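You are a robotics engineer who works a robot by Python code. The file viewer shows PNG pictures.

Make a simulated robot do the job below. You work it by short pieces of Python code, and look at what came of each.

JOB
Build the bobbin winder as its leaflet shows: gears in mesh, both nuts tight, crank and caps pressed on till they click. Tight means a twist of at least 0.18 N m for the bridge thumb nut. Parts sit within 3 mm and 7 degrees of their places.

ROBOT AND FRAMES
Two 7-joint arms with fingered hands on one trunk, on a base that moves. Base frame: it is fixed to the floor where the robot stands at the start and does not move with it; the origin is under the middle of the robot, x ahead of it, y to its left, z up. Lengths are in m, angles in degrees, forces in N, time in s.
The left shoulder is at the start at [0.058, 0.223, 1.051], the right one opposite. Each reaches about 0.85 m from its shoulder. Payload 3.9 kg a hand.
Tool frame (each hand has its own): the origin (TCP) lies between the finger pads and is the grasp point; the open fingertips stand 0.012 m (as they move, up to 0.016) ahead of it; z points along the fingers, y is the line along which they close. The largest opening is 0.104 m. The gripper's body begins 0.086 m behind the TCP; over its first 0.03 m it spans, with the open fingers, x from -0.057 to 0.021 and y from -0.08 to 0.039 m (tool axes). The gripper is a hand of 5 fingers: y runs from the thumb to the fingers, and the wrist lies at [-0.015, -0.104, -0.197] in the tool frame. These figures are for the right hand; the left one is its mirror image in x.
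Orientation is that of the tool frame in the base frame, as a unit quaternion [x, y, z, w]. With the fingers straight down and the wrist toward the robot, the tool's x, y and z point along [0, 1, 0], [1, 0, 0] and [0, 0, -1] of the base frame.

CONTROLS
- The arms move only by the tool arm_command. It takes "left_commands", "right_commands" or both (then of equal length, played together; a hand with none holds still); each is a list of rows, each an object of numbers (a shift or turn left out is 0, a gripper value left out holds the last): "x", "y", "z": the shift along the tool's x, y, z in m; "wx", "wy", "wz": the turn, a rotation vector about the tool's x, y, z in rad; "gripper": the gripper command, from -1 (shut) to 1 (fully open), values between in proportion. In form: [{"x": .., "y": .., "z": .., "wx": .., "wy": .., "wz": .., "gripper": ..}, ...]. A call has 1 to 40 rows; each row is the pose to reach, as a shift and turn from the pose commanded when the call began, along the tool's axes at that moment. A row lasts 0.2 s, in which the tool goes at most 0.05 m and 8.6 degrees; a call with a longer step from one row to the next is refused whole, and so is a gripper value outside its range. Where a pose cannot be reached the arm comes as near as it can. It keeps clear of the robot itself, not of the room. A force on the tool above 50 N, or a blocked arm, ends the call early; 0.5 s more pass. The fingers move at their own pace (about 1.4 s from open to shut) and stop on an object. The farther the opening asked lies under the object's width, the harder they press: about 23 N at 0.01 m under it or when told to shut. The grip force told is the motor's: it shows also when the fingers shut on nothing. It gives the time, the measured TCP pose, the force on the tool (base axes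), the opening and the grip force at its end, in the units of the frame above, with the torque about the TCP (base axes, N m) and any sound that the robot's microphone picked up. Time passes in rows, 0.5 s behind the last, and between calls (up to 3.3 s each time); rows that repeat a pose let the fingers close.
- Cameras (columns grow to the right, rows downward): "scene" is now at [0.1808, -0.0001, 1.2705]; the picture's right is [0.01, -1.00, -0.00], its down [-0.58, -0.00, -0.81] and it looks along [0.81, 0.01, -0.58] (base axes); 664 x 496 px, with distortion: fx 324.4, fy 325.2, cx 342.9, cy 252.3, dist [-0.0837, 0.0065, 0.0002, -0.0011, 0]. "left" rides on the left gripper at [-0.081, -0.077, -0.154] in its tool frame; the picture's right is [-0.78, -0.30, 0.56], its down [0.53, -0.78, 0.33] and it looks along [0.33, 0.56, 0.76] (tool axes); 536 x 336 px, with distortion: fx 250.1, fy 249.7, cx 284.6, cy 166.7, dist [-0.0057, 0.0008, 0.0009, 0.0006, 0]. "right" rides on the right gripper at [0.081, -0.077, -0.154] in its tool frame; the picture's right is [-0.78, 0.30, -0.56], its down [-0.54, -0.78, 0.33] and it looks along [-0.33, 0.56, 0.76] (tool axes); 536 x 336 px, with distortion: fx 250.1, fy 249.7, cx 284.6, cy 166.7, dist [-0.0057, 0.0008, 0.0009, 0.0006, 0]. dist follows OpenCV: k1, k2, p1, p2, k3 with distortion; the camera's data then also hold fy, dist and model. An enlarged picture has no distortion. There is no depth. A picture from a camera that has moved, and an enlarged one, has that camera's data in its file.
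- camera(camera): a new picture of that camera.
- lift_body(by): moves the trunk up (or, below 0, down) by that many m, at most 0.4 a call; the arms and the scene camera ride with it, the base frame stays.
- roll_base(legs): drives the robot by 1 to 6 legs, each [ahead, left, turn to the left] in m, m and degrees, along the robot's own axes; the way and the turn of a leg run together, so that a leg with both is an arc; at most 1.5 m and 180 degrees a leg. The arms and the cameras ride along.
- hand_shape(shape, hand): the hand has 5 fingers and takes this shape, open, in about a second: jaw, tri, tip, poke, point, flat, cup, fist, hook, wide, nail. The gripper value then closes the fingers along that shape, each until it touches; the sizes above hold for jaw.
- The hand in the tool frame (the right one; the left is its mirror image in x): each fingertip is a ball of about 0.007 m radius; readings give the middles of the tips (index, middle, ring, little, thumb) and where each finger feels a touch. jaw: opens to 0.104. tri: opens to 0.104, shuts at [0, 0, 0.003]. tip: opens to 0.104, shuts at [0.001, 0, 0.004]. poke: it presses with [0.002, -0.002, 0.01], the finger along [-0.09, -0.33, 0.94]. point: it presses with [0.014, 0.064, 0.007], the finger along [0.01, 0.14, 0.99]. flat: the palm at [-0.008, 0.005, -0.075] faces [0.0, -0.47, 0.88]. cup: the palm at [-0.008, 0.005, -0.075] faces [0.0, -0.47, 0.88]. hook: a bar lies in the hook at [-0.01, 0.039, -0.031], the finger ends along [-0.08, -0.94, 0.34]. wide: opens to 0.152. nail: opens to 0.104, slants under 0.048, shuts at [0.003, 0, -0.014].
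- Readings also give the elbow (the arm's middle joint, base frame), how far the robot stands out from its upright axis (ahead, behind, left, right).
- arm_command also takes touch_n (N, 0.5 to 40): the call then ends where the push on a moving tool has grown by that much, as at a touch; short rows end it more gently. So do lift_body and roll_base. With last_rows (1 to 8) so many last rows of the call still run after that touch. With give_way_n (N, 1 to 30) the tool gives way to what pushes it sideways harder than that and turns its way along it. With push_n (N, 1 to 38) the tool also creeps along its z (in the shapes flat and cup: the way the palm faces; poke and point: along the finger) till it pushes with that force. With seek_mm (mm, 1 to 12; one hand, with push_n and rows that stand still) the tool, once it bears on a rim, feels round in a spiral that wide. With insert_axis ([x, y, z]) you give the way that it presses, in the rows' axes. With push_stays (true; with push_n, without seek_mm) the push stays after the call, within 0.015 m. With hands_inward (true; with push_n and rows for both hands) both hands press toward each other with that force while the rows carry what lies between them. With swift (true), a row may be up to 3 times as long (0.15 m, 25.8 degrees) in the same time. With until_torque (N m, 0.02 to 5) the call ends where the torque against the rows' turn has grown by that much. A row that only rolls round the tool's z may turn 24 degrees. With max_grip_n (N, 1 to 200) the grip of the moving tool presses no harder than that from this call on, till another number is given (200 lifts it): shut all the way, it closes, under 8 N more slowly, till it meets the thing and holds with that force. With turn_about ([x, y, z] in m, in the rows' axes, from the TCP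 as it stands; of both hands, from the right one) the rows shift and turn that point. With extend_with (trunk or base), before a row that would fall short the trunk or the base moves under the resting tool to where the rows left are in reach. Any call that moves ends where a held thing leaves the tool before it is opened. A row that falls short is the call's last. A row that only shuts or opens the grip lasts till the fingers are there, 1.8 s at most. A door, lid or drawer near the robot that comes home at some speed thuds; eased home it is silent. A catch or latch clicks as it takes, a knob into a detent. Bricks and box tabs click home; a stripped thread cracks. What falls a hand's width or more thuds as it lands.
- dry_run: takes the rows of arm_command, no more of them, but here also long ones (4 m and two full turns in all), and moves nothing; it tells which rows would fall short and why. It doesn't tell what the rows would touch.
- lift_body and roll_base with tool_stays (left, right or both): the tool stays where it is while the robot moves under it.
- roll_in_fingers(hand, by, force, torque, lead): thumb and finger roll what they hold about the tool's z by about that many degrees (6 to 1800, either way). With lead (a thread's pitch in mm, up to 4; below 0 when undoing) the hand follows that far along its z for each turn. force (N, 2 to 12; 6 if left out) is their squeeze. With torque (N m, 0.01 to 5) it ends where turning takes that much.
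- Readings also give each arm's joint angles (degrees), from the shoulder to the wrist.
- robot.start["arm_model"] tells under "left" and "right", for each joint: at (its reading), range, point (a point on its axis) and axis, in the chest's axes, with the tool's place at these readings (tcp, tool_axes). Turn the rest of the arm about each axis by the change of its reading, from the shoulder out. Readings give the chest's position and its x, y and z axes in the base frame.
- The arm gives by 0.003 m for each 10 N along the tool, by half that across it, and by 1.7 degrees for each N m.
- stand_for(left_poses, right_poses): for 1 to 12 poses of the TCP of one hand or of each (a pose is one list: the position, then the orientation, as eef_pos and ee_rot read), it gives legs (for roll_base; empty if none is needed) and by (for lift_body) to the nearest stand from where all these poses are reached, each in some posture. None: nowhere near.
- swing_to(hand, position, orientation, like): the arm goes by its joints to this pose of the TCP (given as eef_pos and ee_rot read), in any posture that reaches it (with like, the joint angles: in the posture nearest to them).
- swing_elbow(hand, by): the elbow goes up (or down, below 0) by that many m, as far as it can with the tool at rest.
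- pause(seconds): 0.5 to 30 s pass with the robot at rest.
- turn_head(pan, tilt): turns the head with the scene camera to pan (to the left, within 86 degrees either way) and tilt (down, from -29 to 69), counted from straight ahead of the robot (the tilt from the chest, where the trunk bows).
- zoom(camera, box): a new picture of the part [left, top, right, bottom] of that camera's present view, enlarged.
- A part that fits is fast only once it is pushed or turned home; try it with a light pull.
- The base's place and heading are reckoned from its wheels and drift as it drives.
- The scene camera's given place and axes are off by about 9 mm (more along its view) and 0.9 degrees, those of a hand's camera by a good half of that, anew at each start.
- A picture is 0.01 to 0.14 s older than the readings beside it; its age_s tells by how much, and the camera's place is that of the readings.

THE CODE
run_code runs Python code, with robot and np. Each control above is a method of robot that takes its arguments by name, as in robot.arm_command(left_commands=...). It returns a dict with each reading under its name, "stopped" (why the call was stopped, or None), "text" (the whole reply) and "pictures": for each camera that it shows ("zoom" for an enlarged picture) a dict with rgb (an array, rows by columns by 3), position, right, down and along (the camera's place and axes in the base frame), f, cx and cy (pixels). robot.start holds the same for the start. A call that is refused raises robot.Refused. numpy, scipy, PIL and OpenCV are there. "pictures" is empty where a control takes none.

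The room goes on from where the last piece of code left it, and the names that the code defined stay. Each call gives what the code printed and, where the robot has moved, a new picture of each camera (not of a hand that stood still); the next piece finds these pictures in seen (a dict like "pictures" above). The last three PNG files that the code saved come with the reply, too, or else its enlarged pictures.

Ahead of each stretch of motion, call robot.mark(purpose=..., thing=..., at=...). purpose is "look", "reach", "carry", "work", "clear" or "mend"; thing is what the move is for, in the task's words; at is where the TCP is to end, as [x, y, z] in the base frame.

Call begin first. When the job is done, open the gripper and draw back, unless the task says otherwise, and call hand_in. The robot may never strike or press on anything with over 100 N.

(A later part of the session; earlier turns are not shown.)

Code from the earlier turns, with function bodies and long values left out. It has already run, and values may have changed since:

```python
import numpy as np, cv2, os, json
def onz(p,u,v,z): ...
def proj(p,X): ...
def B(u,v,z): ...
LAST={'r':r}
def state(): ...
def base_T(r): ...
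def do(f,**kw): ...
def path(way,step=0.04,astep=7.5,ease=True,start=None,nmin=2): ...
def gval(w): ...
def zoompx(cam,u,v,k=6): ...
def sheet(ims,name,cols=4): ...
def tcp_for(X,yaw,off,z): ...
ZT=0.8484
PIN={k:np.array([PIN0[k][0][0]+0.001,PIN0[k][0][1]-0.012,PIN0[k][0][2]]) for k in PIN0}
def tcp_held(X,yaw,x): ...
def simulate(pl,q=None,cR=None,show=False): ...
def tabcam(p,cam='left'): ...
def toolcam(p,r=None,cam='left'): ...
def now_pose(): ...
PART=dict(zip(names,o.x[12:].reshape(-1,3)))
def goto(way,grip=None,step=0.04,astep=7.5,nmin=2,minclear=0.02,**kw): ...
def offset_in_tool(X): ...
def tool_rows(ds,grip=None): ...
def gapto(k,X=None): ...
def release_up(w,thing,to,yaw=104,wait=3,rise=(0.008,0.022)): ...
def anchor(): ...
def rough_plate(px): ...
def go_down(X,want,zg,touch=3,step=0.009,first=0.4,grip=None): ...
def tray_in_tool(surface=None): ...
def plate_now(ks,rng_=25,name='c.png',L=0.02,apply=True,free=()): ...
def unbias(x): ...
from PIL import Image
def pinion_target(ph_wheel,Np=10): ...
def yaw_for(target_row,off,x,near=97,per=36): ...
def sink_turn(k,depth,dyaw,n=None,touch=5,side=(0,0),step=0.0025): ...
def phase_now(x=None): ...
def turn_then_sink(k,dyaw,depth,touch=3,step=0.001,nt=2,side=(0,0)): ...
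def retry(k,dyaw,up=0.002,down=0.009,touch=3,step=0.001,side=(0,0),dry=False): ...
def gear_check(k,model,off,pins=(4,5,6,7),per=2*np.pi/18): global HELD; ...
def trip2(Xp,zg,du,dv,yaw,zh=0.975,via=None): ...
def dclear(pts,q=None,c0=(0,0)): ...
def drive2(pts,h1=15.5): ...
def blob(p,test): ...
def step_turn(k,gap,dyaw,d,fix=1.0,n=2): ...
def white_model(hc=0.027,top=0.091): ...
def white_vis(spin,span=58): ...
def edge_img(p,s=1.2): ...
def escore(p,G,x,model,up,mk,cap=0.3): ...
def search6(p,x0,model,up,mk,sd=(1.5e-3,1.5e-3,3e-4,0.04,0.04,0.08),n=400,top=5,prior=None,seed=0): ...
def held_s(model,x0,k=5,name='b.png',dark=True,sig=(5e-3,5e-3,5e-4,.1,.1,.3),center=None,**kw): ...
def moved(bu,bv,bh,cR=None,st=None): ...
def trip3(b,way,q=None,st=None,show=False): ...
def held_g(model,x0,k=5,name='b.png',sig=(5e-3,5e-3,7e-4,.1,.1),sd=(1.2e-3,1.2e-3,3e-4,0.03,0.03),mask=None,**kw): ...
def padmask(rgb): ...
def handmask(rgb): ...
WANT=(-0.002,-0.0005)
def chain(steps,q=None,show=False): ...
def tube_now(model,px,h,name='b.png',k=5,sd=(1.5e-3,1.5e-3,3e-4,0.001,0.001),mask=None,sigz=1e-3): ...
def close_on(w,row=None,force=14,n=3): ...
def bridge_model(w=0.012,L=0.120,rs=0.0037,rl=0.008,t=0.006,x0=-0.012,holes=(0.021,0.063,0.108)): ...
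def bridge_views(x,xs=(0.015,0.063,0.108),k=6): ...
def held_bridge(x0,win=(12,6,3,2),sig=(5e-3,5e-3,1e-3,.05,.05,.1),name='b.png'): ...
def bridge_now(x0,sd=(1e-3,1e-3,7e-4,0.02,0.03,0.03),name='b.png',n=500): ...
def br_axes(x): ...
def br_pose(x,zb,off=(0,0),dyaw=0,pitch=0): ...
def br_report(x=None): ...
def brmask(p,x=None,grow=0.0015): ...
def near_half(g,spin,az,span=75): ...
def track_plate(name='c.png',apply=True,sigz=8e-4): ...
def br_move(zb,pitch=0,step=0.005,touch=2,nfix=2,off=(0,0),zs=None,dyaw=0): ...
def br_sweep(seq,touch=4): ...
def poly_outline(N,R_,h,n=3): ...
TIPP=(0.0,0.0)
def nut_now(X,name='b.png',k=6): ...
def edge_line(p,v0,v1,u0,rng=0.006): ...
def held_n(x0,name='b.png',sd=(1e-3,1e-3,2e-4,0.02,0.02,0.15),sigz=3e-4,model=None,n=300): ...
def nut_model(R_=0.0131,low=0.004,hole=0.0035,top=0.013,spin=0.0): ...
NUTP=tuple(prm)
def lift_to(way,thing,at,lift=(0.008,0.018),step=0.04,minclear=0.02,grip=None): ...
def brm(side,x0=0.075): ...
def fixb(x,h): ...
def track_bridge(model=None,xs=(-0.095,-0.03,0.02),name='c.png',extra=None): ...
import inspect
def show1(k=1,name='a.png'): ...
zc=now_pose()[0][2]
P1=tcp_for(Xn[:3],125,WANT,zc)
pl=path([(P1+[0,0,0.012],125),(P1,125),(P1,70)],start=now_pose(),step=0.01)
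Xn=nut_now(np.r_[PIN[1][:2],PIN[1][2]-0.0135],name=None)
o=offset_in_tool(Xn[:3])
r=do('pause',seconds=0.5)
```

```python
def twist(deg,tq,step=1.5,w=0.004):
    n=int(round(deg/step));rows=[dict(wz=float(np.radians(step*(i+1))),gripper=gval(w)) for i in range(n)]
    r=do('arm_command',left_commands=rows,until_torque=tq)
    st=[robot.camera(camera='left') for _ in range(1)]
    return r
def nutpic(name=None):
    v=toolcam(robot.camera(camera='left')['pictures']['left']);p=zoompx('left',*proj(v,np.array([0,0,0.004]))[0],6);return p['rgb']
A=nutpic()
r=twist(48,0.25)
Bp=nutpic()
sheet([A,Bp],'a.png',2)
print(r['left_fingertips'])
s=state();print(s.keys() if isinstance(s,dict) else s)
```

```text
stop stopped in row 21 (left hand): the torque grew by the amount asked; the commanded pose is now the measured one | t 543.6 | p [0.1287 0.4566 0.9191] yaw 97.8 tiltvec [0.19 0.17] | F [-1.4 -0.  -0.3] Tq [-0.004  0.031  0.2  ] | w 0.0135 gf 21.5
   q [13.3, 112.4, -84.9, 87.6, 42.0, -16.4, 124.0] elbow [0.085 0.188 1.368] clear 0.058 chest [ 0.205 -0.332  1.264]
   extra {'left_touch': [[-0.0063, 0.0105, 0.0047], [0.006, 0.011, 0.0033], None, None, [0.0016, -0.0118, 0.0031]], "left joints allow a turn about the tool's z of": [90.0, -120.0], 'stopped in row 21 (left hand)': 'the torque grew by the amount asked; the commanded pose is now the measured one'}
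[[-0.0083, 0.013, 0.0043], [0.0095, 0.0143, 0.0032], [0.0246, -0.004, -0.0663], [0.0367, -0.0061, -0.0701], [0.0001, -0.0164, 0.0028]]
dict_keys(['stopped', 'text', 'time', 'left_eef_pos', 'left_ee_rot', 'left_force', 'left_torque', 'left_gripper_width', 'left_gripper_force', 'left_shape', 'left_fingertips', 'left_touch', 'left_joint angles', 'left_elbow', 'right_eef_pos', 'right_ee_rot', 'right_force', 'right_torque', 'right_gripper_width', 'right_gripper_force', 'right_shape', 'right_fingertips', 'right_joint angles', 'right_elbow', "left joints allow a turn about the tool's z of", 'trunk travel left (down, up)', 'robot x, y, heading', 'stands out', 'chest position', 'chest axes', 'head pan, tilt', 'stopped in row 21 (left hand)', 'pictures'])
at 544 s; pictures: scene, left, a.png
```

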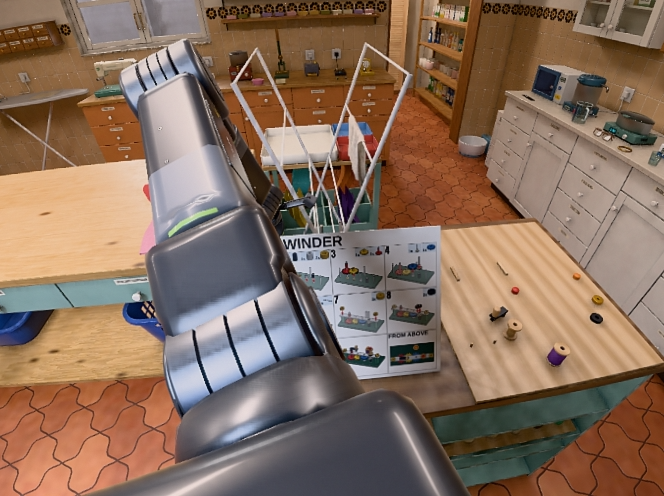

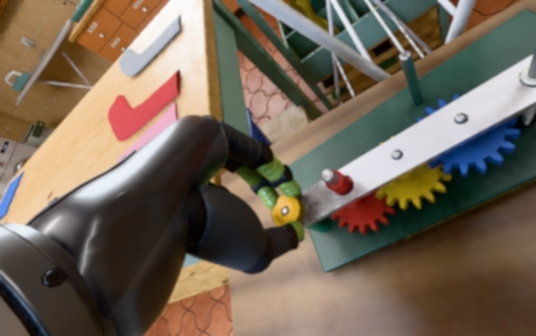

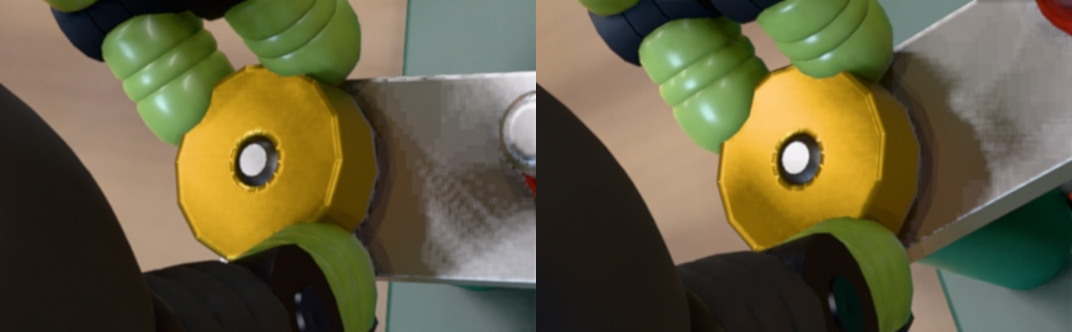

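```python
x=plate_now([3,4,7],L=0.002,name=None)
r=do('pause',seconds=0.5)
print(r['left_torque'])
```

```text
   plate [0.238  0.468  0.9102] row 6.63 tilt [ 0.04 -0.05] moved [-2.4 -1.   0.8] resid [-0.2 -1.8  0.8  0.6 -0.5  0.3  0.4 -0.2  0.2 -0.3] 
stop None | t 544.1 | p [0.1287 0.4566 0.9191] yaw 97.7 tiltvec [0.19 0.17] | F [-0.4  0.1  0.6] Tq [-0.031  0.019  0.24 ] | w 0.0135 gf 21.6
   q [13.4, 112.4, -84.9, 87.6, 41.9, -16.4, 124.0] elbow [0.082 0.184 1.366] clear 0.058 chest [ 0.205 -0.332  1.264]
   extra {'left_mean force': [-0.65, 0.45, -0.12], 'left_touch': [[-0.0065, 0.0092, 0.0038], [0.006, 0.011, 0.0026], None, None, [0.0017, -0.0122, 0.0019]], 'right_mean force': [-0.31, -0.27, 0.21]}
[-0.02, 0.03, 0.24]
at 544 s; pictures: scene, 1675_zoom.png, 1676_zoom.png, 1677_zoom.png
```

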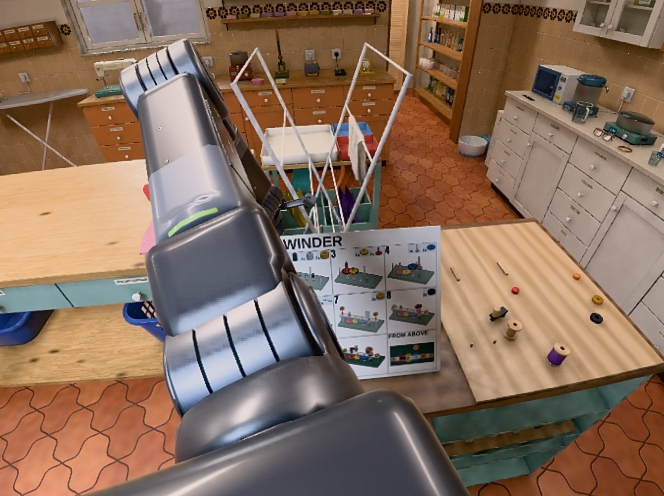

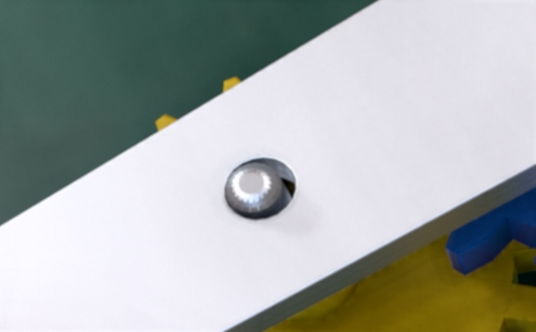

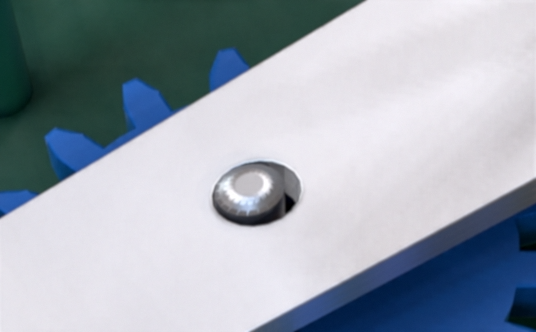

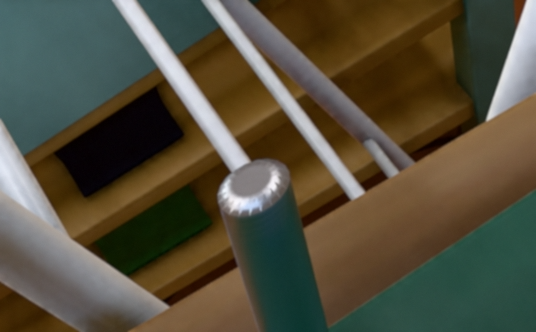

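```python
print(base_T(state()))
N2=PART['nut2']
for bv,yaw in [(-0.45,60),(-0.45,75),(-0.40,60)]:
    print('---',bv,yaw)
    chain([('a',[(np.array([0.128,0.462,0.997]),102)]),('b',(0.62,-0.325,15.5)),('b',(0.82,bv,15.5)),
       ('a',[(np.r_[N2[:2],0.91],yaw)]),('a',[(np.r_[N2[:2],0.86],yaw)]),('a',[(np.r_[N2[:2],0.90],yaw),(np.array([0.82,bv+0.80,1.005]),55)]),
       ('b',(0.62,-0.325,15.5)),('b',(0.355,-0.322,15.5)),('a',[(np.r_[PIN[6][:2],0.95],52)]),('a',[(np.r_[PIN[6][:2],0.92],52)])])
```

```text
(np.float64(0.23599137657738828), np.float64(-0.32321469084751336), np.float64(15.59920730992459))
--- -0.45 60
  arm rows 2 q [ -7. 125. -75.  91.  65.  -8. 116.] elbow [0.13 0.17 1.43] clear 0.079 margin 22 dq 12.2
  drive [ 0.62  -0.325 15.5  ] tcp [0.513 0.46  0.997] 102 clear 0.099
  drive [ 0.82 -0.45 15.5 ] tcp [0.713 0.335 0.997] 102 clear 0.106
  arm rows 9 q [ 14. 107. -65. 111.  24. -32. 110.] elbow [0.67 0.07 1.34] clear 0.204 margin 33 dq 9.4
  arm rows 2 q [ 15. 100. -68. 106.  17. -33. 114.] elbow [0.68 0.08 1.3 ] clear 0.264 margin 38 dq 3.9
  arm rows 9 q [ -4. 120. -68.  80.  36.  16. 105.] elbow [0.71 0.06 1.41] clear 0.248 margin 27 dq 10.3
  drive [ 0.62  -0.325 15.5  ] tcp [0.62  0.475 1.005] 55 clear 0.15
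  drive [ 0.355 -0.322 15.5  ] tcp [0.355 0.478 1.005] 55 clear 0.108
  arm rows 2 q [  2. 111. -72.  75.  34.  15.  98.] elbow [0.22 0.2  1.36] clear 0.102 margin 36 dq 4.5
  arm rows 2 q [  4. 106. -73.  72.  35.  14.  95.] elbow [0.22 0.2  1.34] clear 0.093 margin 41 dq 2.3
--- -0.45 75
  arm rows 2 q [ -7. 125. -75.  91.  65.  -8. 116.] elbow [0.13 0.17 1.43] clear 0.079 margin 22 dq 12.2
  drive [ 0.62  -0.325 15.5  ] tcp [0.513 0.46  0.997] 102 clear 0.099
  drive [ 0.82 -0.45 15.5 ] tcp [0.713 0.335 0.997] 102 clear 0.106
  arm rows 9 q [  9. 105. -57. 113.  32. -45. 117.] elbow [0.68 0.08 1.34] clear 0.205 margin 31 dq 8.0
  arm rows 2 q [  8.  98. -58. 107.  25. -46. 119.] elbow [0.69 0.09 1.29] clear 0.262 margin 37 dq 4.0
  arm rows 9 q [ -4. 120. -68.  80.  36.  16. 104.] elbow [0.71 0.06 1.41] clear 0.248 margin 27 dq 12.4
  drive [ 0.62  -0.325 15.5  ] tcp [0.62  0.475 1.005] 55 clear 0.151
  drive [ 0.355 -0.322 15.5  ] tcp [0.355 0.478 1.005] 55 clear 0.108
  arm rows 2 q [  2. 111. -71.  75.  35.  15.  97.] elbow [0.22 0.2  1.36] clear 0.102 margin 36 dq 4.5
  arm rows 2 q [  4. 106. -72.  72.  35.  14.  95.] elbow [0.22 0.2  1.34] clear 0.093 margin 41 dq 2.3
--- -0.4 60
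  arm rows 2 q [ -7. 125. -75.  91.  65.  -8. 116.] elbow [0.13 0.17 1.43] clear 0.079 margin 22 dq 12.2
  drive [ 0.62  -0.325 15.5  ] tcp [0.513 0.46  0.997] 102 clear 0.099
  drive [ 0.82 -0.4  15.5 ] tcp [0.713 0.385 0.997] 102 clear 0.108
  arm rows 10 q [ 18. 107. -69. 121.  19. -41. 115.] elbow [0.67 0.12 1.34] clear 0.214 margin 23 dq 9.8
  arm rows 2 q [ 18. 100. -72. 115.  12. -42. 119.] elbow [0.68 0.13 1.3 ] clear 0.241 margin 29 dq 3.9
  arm rows 11 q [ -3. 120. -68.  80.  33.  15. 107.] elbow [0.7  0.11 1.41] clear 0.249 margin 27 dq 9.7
  drive [ 0.62  -0.325 15.5  ] tcp [0.62  0.475 1.005] 55 clear 0.15
  drive [ 0.355 -0.322 15.5  ] tcp [0.355 0.478 1.005] 55 clear 0.108
  arm rows 2 q [  3. 111. -72.  75.  32.  15. 100.] elbow [0.22 0.2  1.36] clear 0.102 margin 36 dq 4.5
  arm rows 2 q [  6. 106. -73.  72.  32.  13.  97.] elbow [0.22 0.2  1.34] clear 0.092 margin 41 dq 2.3
at 544 s; pictures: none, as the robot has not moved
```

```python
r=release_up(0.04,'thumb nut',np.array([0.128,0.462,0.997]),yaw=100,wait=3)
pA=robot.camera(camera='left')['pictures']['left']
v=tabcam(pA);pz=zoompx('left',*proj(v,PIN[1])[0],6);sheet([pz['rgb']],'a.png',1)
robot.mark(purpose='reach',thing='second thumb nut',at=list(B(N2[0],N2[1],0.86)))
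r=do('hand_shape',shape='tip',hand='left')
r=drive2([(0.62,-0.325),(0.82,-0.45)])
r=goto([(np.array([N2[0],N2[1],0.915]),62)],grip=gval(0.04))
```

```text
plan [ -5. 125. -76.  91.  61.  -7. 118.] 0.058 8.4
stop None | t 547.1 | p [0.1281 0.4601 0.9968] yaw 99.5 tiltvec [-0.32  0.26] | F [-0.9 -0.1  0.9] Tq [0.001 0.022 0.02 ] | w 0.0412 gf 0.0
   q [-3.5, 124.4, -76.9, 91.2, 59.5, -8.0, 117.4] elbow [0.128 0.168 1.432] clear 0.098 chest [ 0.207 -0.332  1.263]
   extra {"left joints allow a turn about the tool's z of": [110.0, -10.0]}
stop None | t 548.0 | p [0.1279 0.4619 0.9966] yaw 99.5 tiltvec [-0.18  0.19] | F [-0.5  0.6 -0.4] Tq [ 0.027 -0.01  -0.03 ] | w 0.0981 gf 0.1
   q [-3.5, 124.4, -76.9, 91.1, 59.6, -8.0, 117.4] elbow [0.128 0.168 1.432] clear 0.098 chest [ 0.205 -0.332  1.263]
stop None | t 552.3 | p [0.7096 0.3276 0.9966] yaw 99.7 tiltvec [0.08 0.14] | F [0.4 0.1 0.1] Tq [ 0.04  -0.015 -0.02 ] | w 0.1038 gf 0.0
   q [-4.0, 124.4, -76.9, 90.9, 60.0, -7.3, 117.4] elbow [0.709 0.035 1.432] clear 0.186 chest [ 0.791 -0.466  1.264]
   base [ 0.8186 -0.4619 15.5992] min clear 0.097
   plan: rows 9 q [ 13. 108. -62. 111.  27. -33. 109.] clear 0.198 max dq 7.6
stop None | t 554.5 | p [0.9225 0.1929 0.9151] yaw 62.1 tiltvec [0.   0.11] | F [-0.5 -0.4 -0.6] Tq [-0.004  0.009 -0.01 ] | w 0.0391 gf 0.1
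   q [15.6, 107.5, -64.2, 110.9, 27.9, -33.1, 107.3] elbow [0.673 0.062 1.347] clear 0.289 chest [ 0.789 -0.466  1.265]
   extra {"left joints allow a turn about the tool's z of": [360.0, -130.0]}
at 555 s; pictures: scene, right, left, a.png
```

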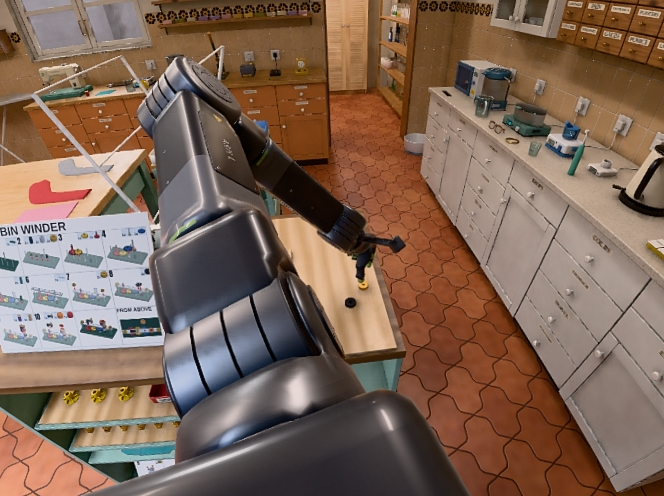

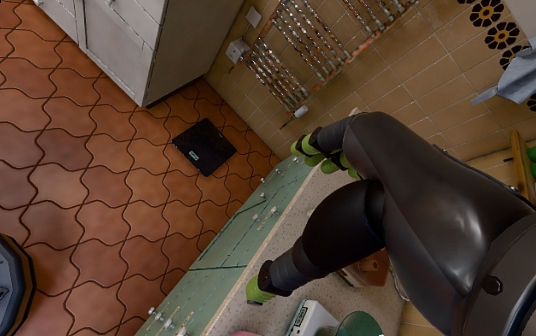

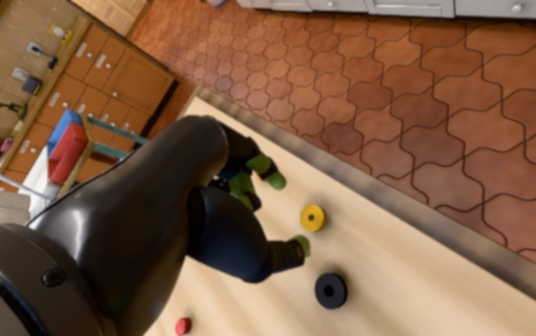

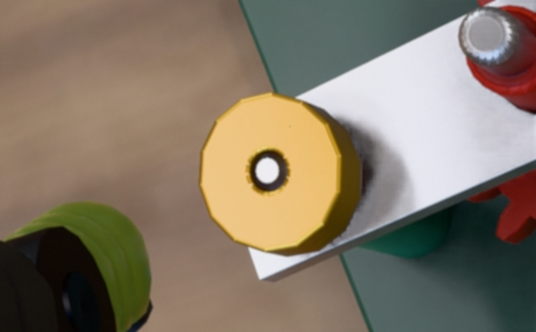

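```python
v=tabcam(robot.camera(camera='left')['pictures']['left'])
X=onz(v,312,217,ZT+0.013);X[2]=ZT
Xn=nut_now(X);print(Xn, offset_in_tool(Xn[:3])*1e3)
z1=robot.zoom(camera='scene',box=[0,255,83,317])['pictures']['zoom']['rgb']
z2=robot.zoom(camera='scene',box=[75,250,158,312])['pictures']['zoom']['rgb']
z3=robot.zoom(camera='scene',box=[0,295,83,357])['pictures']['zoom']['rgb']
z4=robot.zoom(camera='scene',box=[78,290,161,352])['pictures']['zoom']['rgb']
sheet([z1,z2,z3,z4],'a.png',2)
```

```text
fit [921.8 201.2 848.4] tilt/spin [ 0.   0.  -6.8] sd [0.1 0.1 0. ] [0.  0.  3.4] med px 0.93 94
[ 0.9218  0.2012  0.8484  0.      0.     -0.1195] [ 4.0802  7.0159 69.3618]
at 555 s; pictures: b.png, a.png
```

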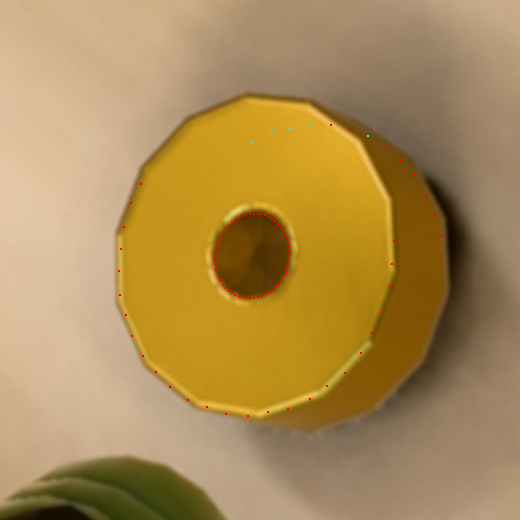

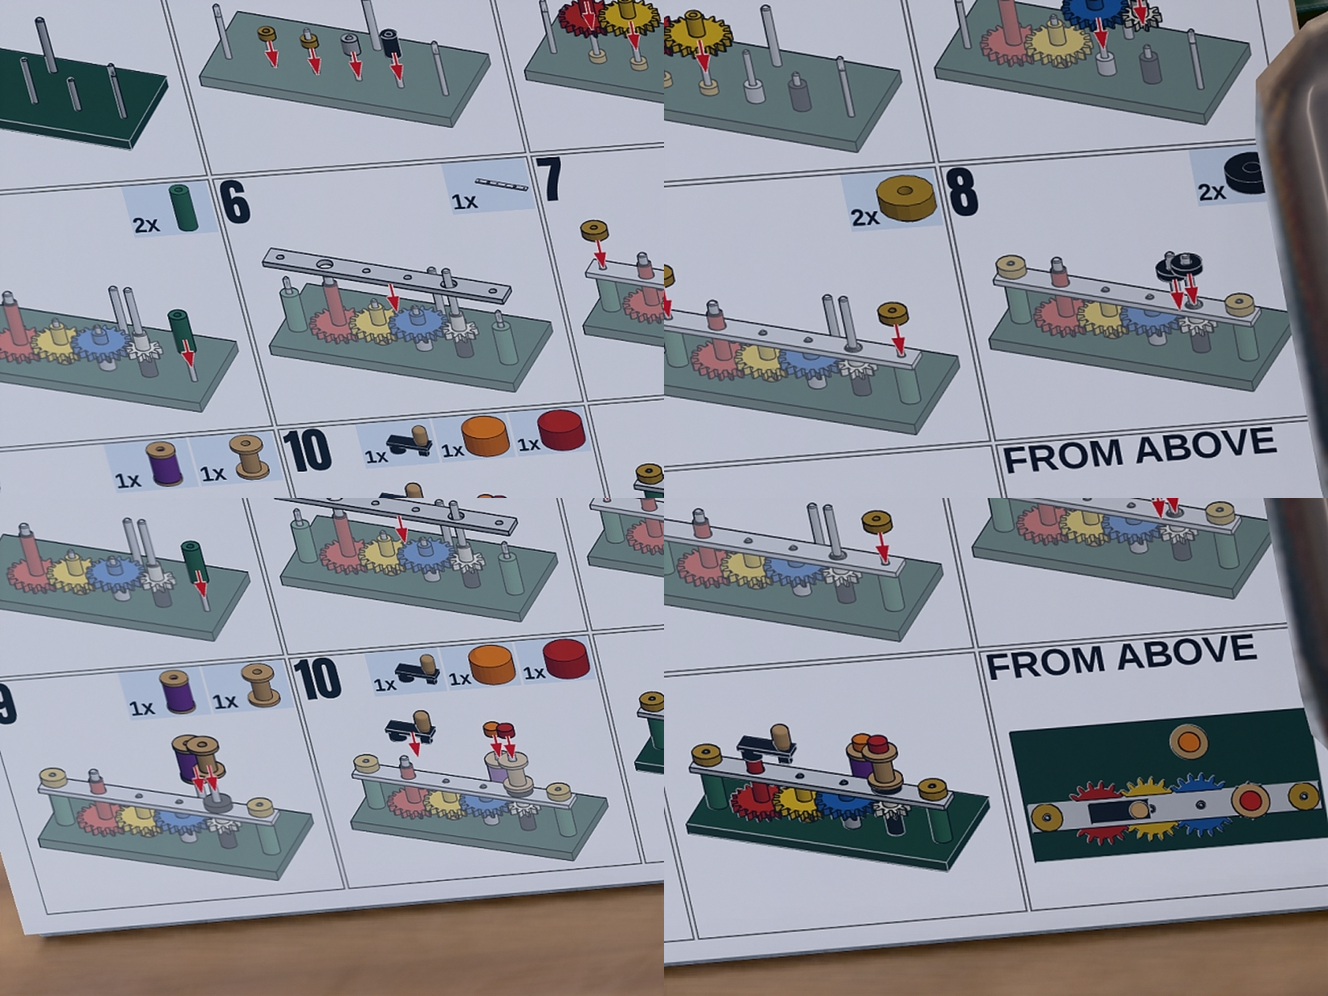

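```python
ZS=[];print(tray_in_tool())
r=go_down(Xn[:3],TIPP,0.878,touch=None,step=0.012)
print(tray_in_tool(), now_pose()[0])
Xn=nut_now(Xn[:3]);o=offset_in_tool(Xn[:3]);print(Xn,o*1e3)
```

```text
0.06802927430949768
stop None | t 556.0 | p [0.9194 0.2026 0.8761] yaw 62.1 tiltvec [0.   0.11] | F [ 0.6  0.3 -0.2] Tq [ 0.005  0.013 -0.01 ] | w 0.0392 gf 0.1
   q [15.8, 101.3, -67.0, 105.1, 22.4, -32.2, 110.0] elbow [0.677 0.069 1.315] clear 0.27 chest [ 0.789 -0.466  1.265]
   extra {"left joints allow a turn about the tool's z of": [360.0, -140.0]}
0.048079395462962804 [0.9207 0.2027 0.877 ]
fit [922.  201.6 848.4] tilt/spin [0.  0.  1.9] sd [0.1 0.1 0. ] [0.  0.  3.1] med px 1.05 89
[0.922  0.2016 0.8484 0.     0.     0.0337] [-1.7085 -0.3792 28.5569]
at 556 s; pictures: scene, left, b.png
```

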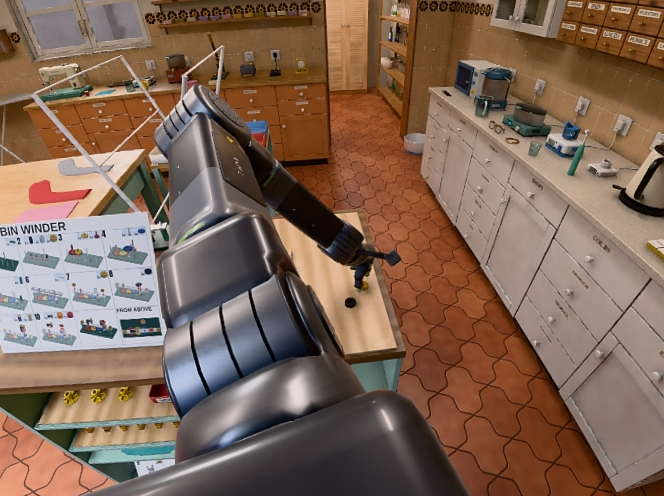

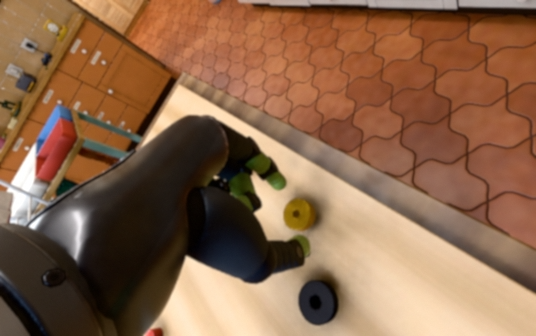

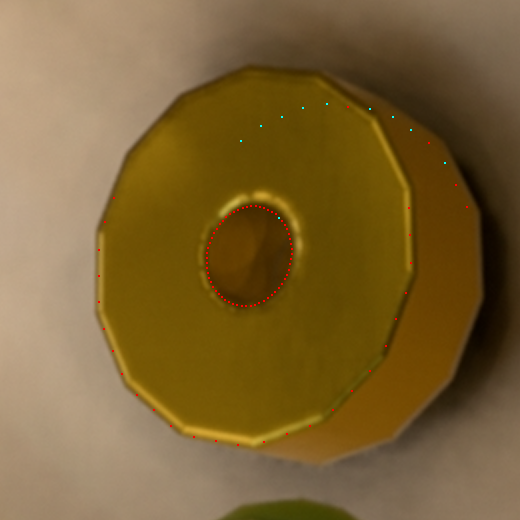

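```python
gap=(o[2]+ (0.8761-ZT))/2-0.0119
r=do('arm_command',left_commands=tool_rows([(o[0],o[1],gap*s) for s in (0.3,0.65,0.9,1.0)]),touch_n=3)
Xn=nut_now(Xn[:3]);o=offset_in_tool(Xn[:3]);print(Xn,o*1e3, now_pose()[0])
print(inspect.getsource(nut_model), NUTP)
```

```text
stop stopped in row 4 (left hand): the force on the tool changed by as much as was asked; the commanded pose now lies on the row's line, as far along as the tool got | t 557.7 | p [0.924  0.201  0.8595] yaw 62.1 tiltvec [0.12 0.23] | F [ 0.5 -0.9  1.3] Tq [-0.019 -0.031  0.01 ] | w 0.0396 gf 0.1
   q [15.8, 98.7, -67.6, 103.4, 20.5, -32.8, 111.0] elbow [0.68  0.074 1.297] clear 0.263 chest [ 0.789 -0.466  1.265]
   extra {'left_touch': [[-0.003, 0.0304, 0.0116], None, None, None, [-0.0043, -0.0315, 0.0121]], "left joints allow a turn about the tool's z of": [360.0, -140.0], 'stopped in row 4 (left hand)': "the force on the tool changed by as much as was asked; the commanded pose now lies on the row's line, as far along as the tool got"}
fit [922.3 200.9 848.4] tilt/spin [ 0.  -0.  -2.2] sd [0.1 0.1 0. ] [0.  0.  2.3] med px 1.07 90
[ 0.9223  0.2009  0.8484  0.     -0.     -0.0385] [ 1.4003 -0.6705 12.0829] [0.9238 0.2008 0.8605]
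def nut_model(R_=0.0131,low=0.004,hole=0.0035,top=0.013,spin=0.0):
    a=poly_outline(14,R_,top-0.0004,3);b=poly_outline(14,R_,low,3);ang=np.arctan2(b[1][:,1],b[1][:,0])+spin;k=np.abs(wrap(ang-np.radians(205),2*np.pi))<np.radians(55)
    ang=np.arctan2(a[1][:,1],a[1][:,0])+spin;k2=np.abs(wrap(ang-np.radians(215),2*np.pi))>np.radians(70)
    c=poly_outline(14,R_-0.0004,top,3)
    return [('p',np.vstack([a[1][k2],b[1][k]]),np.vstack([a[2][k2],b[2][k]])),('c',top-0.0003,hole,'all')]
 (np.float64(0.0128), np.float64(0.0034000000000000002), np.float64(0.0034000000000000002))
at 558 s; pictures: scene, left, b.png
```

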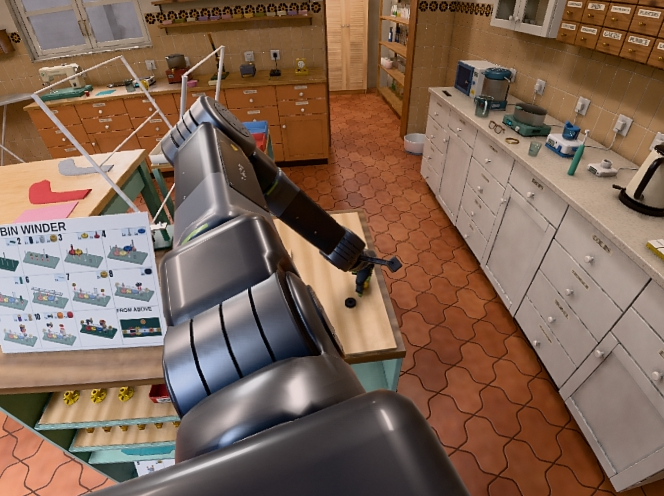

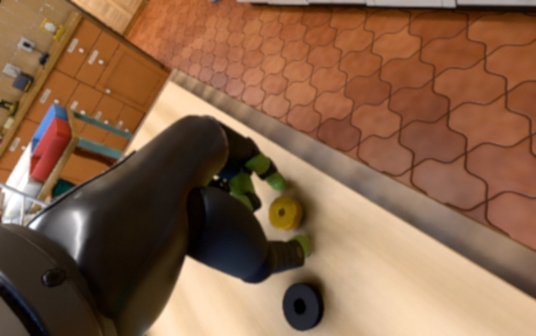

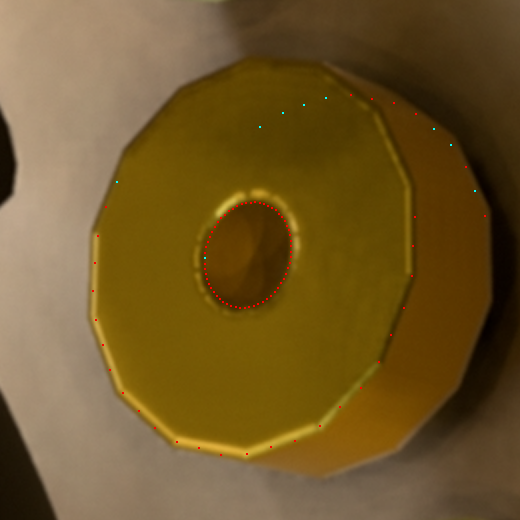

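```python
r=close_on(0.0135,dict(x=float(o[0])*0.85,y=float(o[1]),z=-0.0008),force=16,n=2)
RAW=held_n(np.array([0.0003,-0.0004,0.0124,0,0,np.radians(-177)]),sd=(1e-3,1e-3,3e-4,0.01,0.01,0.2));HELD=fixb(RAW,0.013)
```

```text
stop None | t 559.2 | p [0.9217 0.2013 0.8613] yaw 62.1 tiltvec [0.   0.11] | F [ 0.7 -0.9  0.4] Tq [ 0.036 -0.006  0.   ] | w 0.022 gf 15.9
   q [15.8, 99.1, -67.9, 103.7, 20.1, -32.6, 111.5] elbow [0.683 0.072 1.299] clear 0.264 chest [ 0.789 -0.466  1.265]
   extra {'left_mean force': [-0.22, -0.16, 0.05], 'left_touch': [[-0.0013, 0.0123, 0.0028], None, None, None, [0.0009, -0.0122, 0.0022]], 'right_mean force': [0.14, 0.19, -0.21], "left joints allow a turn about the tool's z of": [360.0, -140.0]}
   tips [[0.0006, 0.016, 0.0034], [0.0083, -0.0044, -0.054], [0.0245, -0.0068, -0.0624], [0.036, -0.0073, -0.0665], [-0.0001, -0.0166, 0.0018]]
   search [np.float64(0.852), np.float64(0.852), np.float64(0.843)]
fit [-0.  -0.4 12.3] tilt/spin [  -0.4    1.5 -176. ] sd [0.3 0.3 0.3] [1.2 1.  2.6] med px 0.57 89
at 559 s; pictures: scene, left, b.png
```

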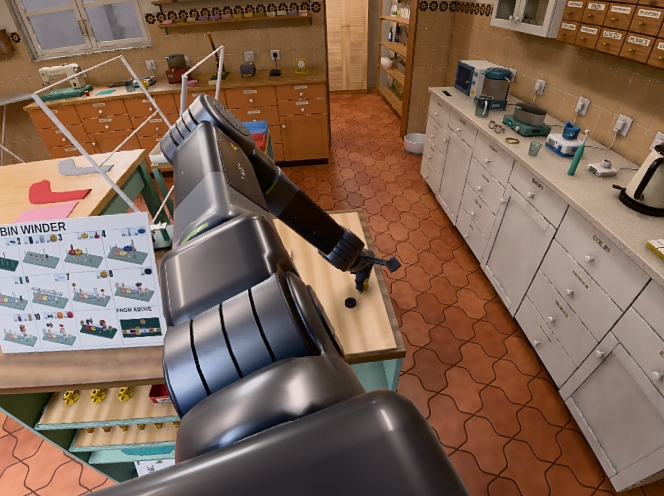

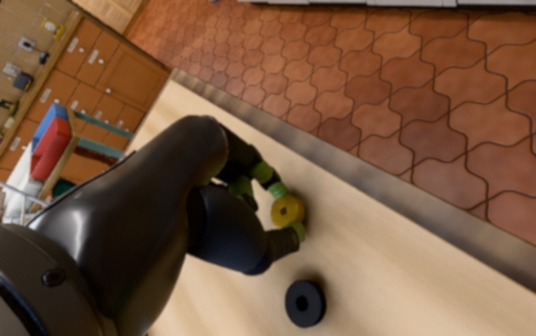

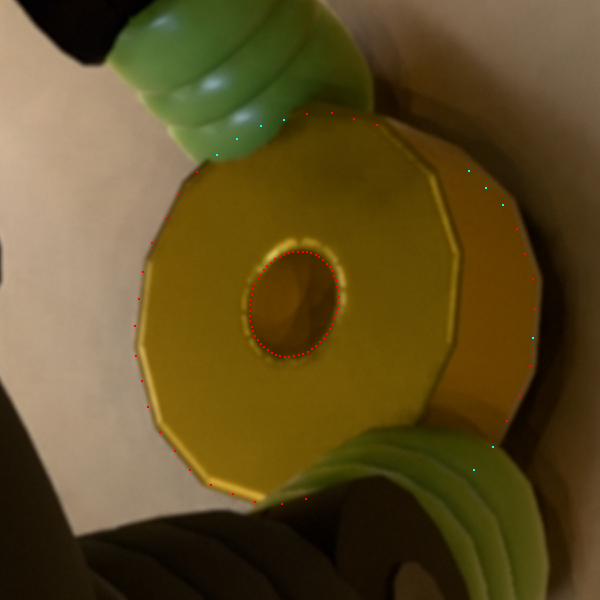

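```python
DISC_A=tabcam(zoompx('left',303,303,5))
bu,bv,_=base_T(state())
r=lift_to([(np.array([0.90,0.23,0.93]),60),(np.array([bu,bv+0.80,1.005]),54)],'second thumb nut',np.r_[PIN[6][:2],0.92])
print(r['left_touch'],r['left_gripper_width'])
RAW=held_n(RAW,sd=(1e-3,1e-3,3e-4,0.02,0.02,0.1));HELD=fixb(RAW,0.013)
sheet([DISC_A['rgb']],'a.png',1)
```

```text
plan [ -4. 120. -68.  81.  37.  16. 102.] 0.244 8.8
stop None | t 561.8 | p [0.8203 0.3372 1.0031] yaw 53.8 tiltvec [ 0.21 -0.25] | F [0.  0.9 0.2] Tq [ 0.031 -0.019  0.   ] | w 0.022 gf 16.1
   q [-3.6, 119.8, -68.2, 80.4, 37.3, 16.3, 101.7] elbow [0.711 0.048 1.41 ] clear 0.242 chest [ 0.789 -0.465  1.265]
   extra {'left_touch': [[-0.0015, 0.0122, 0.004], None, None, None, [0.0001, -0.0123, 0.0029]], "left joints allow a turn about the tool's z of": [60.0, -50.0]}
[[-0.0015, 0.0122, 0.004], None, None, None, [0.0001, -0.0123, 0.0029]] 0.022
   search [np.float64(0.896), np.float64(0.888), np.float64(0.886)]
fit [-0.1 -0.7 12.2] tilt/spin [   0.8    1.6 -177.4] sd [0.3 0.3 0.3] [1.2 0.9 2.8] med px 0.37 90
at 562 s; pictures: scene, left, b.png, a.png
```

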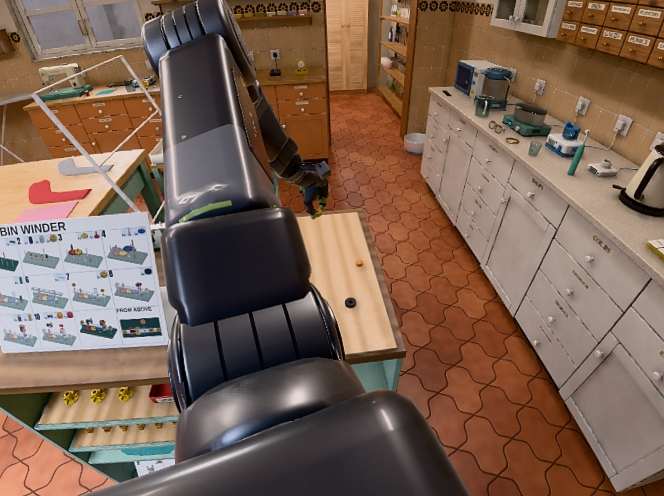

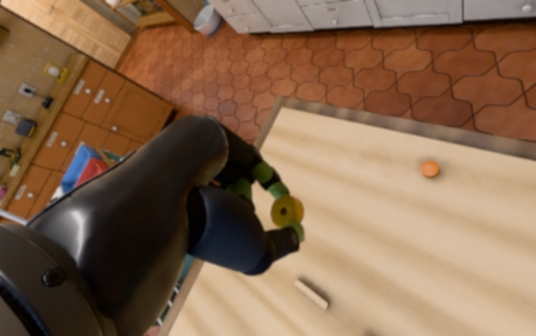

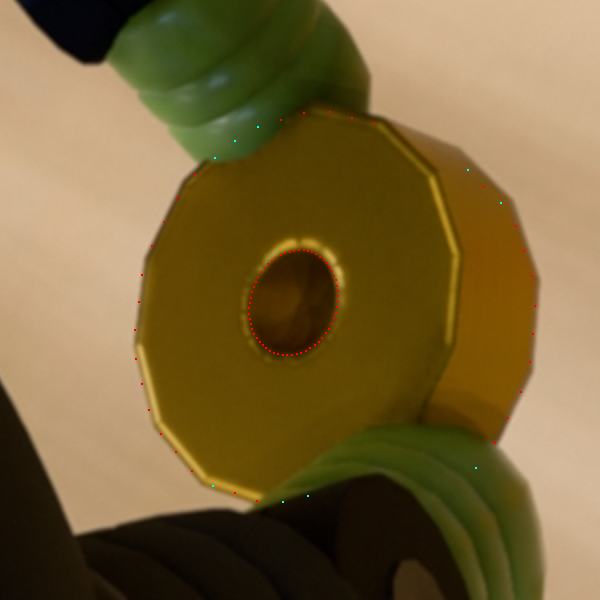

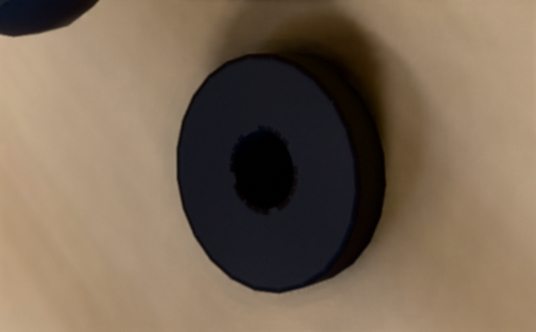

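```python
r=drive2([(0.62,-0.325),(0.357,-0.322)])
pc=robot.camera(camera='left')['pictures']['left']
Image.fromarray(pc['rgb']).resize((1072,672),Image.LANCZOS).save('a.png')
v=tabcam(pc)
for k in PIN: print(k, proj(v,PIN[k]).round(1))
```

```text
stop None | t 565.8 | p [0.3539 0.4739 1.0018] yaw 53.9 tiltvec [ 0.1  -0.13] | F [ 0.2 -0.  -0.1] Tq [-0.004  0.009  0.02 ] | w 0.022 gf 15.3
   q [-3.5, 119.8, -68.2, 80.5, 37.3, 16.2, 101.7] elbow [0.246 0.177 1.409] clear 0.105 chest [ 0.325 -0.329  1.264]
   extra {'left_touch': [[-0.0009, 0.0116, 0.0031], None, None, None, [0.0008, -0.012, 0.0022]]}
   base [ 0.3578 -0.3221 15.6992] min clear 0.109
1 [[237.2 452.7]]
2 [[272.6 392.1]]
3 [[278.7 354.8]]
4 [[293.9 313.2]]
5 [[315.6 273.2]]
6 [[318.9 230.7]]
7 [[249.8 284.4]]
at 566 s; pictures: scene, right, left, a.png
```

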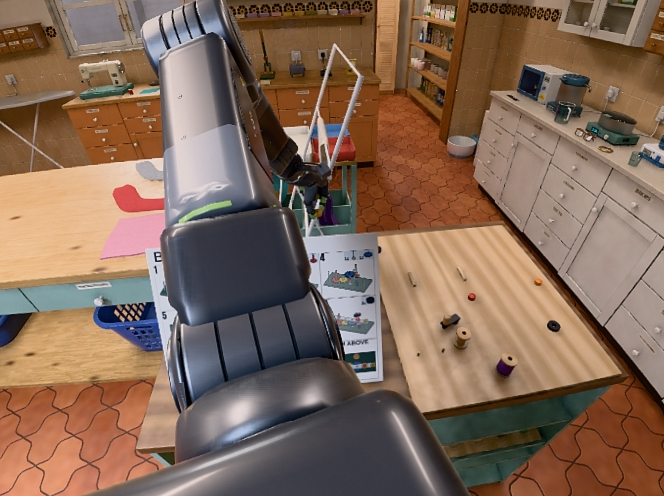

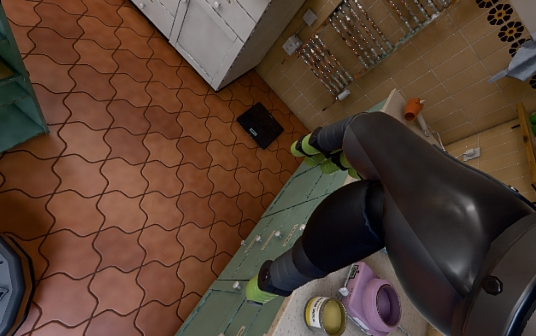

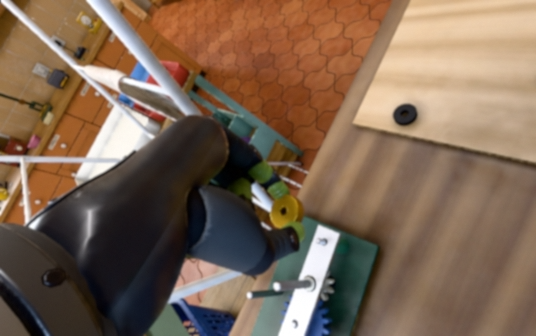

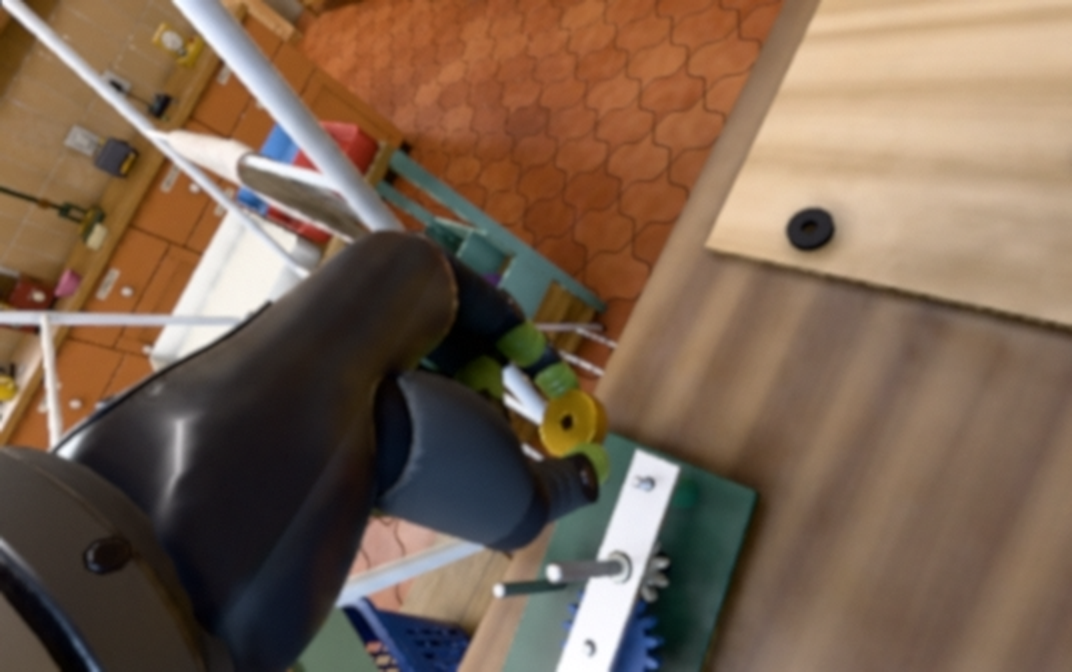

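```python
rough_plate({6:(318.5,241.5),4:(294,323.5),7:(249.5,295.5)})
x=plate_now([4,6,7],L=0.003)
anchor()
RAW=held_n(RAW,sd=(5e-4,5e-4,2e-4,0.01,0.01,0.05));HELD=fixb(RAW,0.013);d=gapto(6)
print(base_T(state()))
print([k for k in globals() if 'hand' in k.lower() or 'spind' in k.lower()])
```

```text
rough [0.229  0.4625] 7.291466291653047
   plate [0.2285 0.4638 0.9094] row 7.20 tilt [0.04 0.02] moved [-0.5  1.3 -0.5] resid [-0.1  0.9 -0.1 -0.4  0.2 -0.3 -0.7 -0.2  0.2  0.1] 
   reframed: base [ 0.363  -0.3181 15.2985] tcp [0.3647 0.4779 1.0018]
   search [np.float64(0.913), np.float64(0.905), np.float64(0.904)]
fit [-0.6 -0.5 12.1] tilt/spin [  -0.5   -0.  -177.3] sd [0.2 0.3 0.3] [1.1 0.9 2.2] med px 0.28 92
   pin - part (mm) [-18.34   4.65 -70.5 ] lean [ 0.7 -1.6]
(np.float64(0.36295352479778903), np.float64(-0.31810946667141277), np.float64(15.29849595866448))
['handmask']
at 566 s; pictures: c.png, b.png
```

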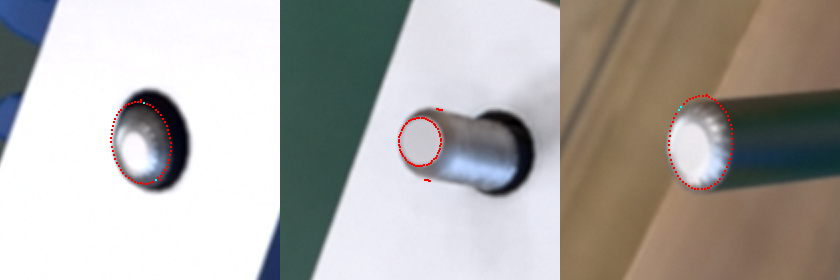

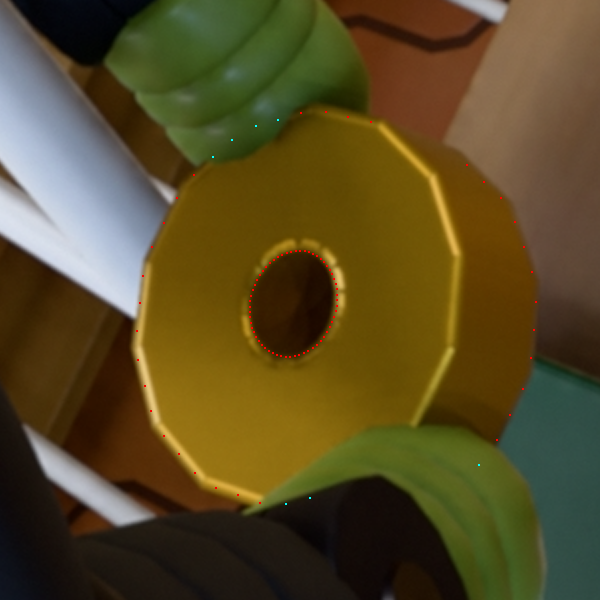

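```python
robot.mark(purpose='carry',thing='second thumb nut',at=list(B(PIN[6][0],PIN[6][1],0.92)))
p_,R_=tcp_held(PIN[6]+[0,0,0.008],54,unbias(HELD))
r=goto([(p_+[0.002,0,0.04],R_),(p_,R_)],step=0.02,nmin=3)
pc=robot.camera(camera='left')['pictures']['left']
Image.fromarray(pc['rgb']).resize((1072,672),Image.LANCZOS).save('a.png')
v=tabcam(pc)
for k in PIN: print(k, proj(v,PIN[k]).round(1))
RAW=held_n(RAW,sd=(5e-4,5e-4,2e-4,0.01,0.01,0.05));HELD=fixb(RAW,0.013);d=gapto(6)
show1(6,'c.png')
```

```text
plan: rows 6 q [  0. 110. -72.  74.  38.  16.  98.] clear 0.109 max dq 2.4
stop None | t 567.5 | p [0.3488 0.4809 0.9413] yaw 53.7 tiltvec [ 0.76 -1.58] | F [0.2 0.1 0.2] Tq [ 0.004 -0.009 -0.03 ] | w 0.022 gf 15.8
   q [0.3, 110.0, -71.7, 74.0, 37.9, 16.0, 97.2] elbow [0.237 0.204 1.361] clear 0.109 chest [ 0.33  -0.325  1.264]
   extra {'left_touch': [[-0.0009, 0.0124, 0.0025], None, None, None, [0.0011, -0.0114, 0.0021]], "left joints allow a turn about the tool's z of": [50.0, -50.0]}
1 [[187.5 500.5]]
2 [[237.5 417.9]]
3 [[244.6 372. ]]
4 [[264.6 319.5]]
5 [[293.3 269.7]]
6 [[296.7 216.7]]
7 [[213.5 283.9]]
   search [np.float64(0.92), np.float64(0.919), np.float64(0.916)]
fit [-0.7 -0.5 12. ] tilt/spin [  -0.7   -0.5 -176.8] sd [0.2 0.3 0.3] [1.1 0.9 2.4] med px 0.25 90
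   pin - part (mm) [-1.06  0.48 -9.26] lean [-0.4  0. ]
at 568 s; pictures: scene, left, a.png, b.png, c.png
```

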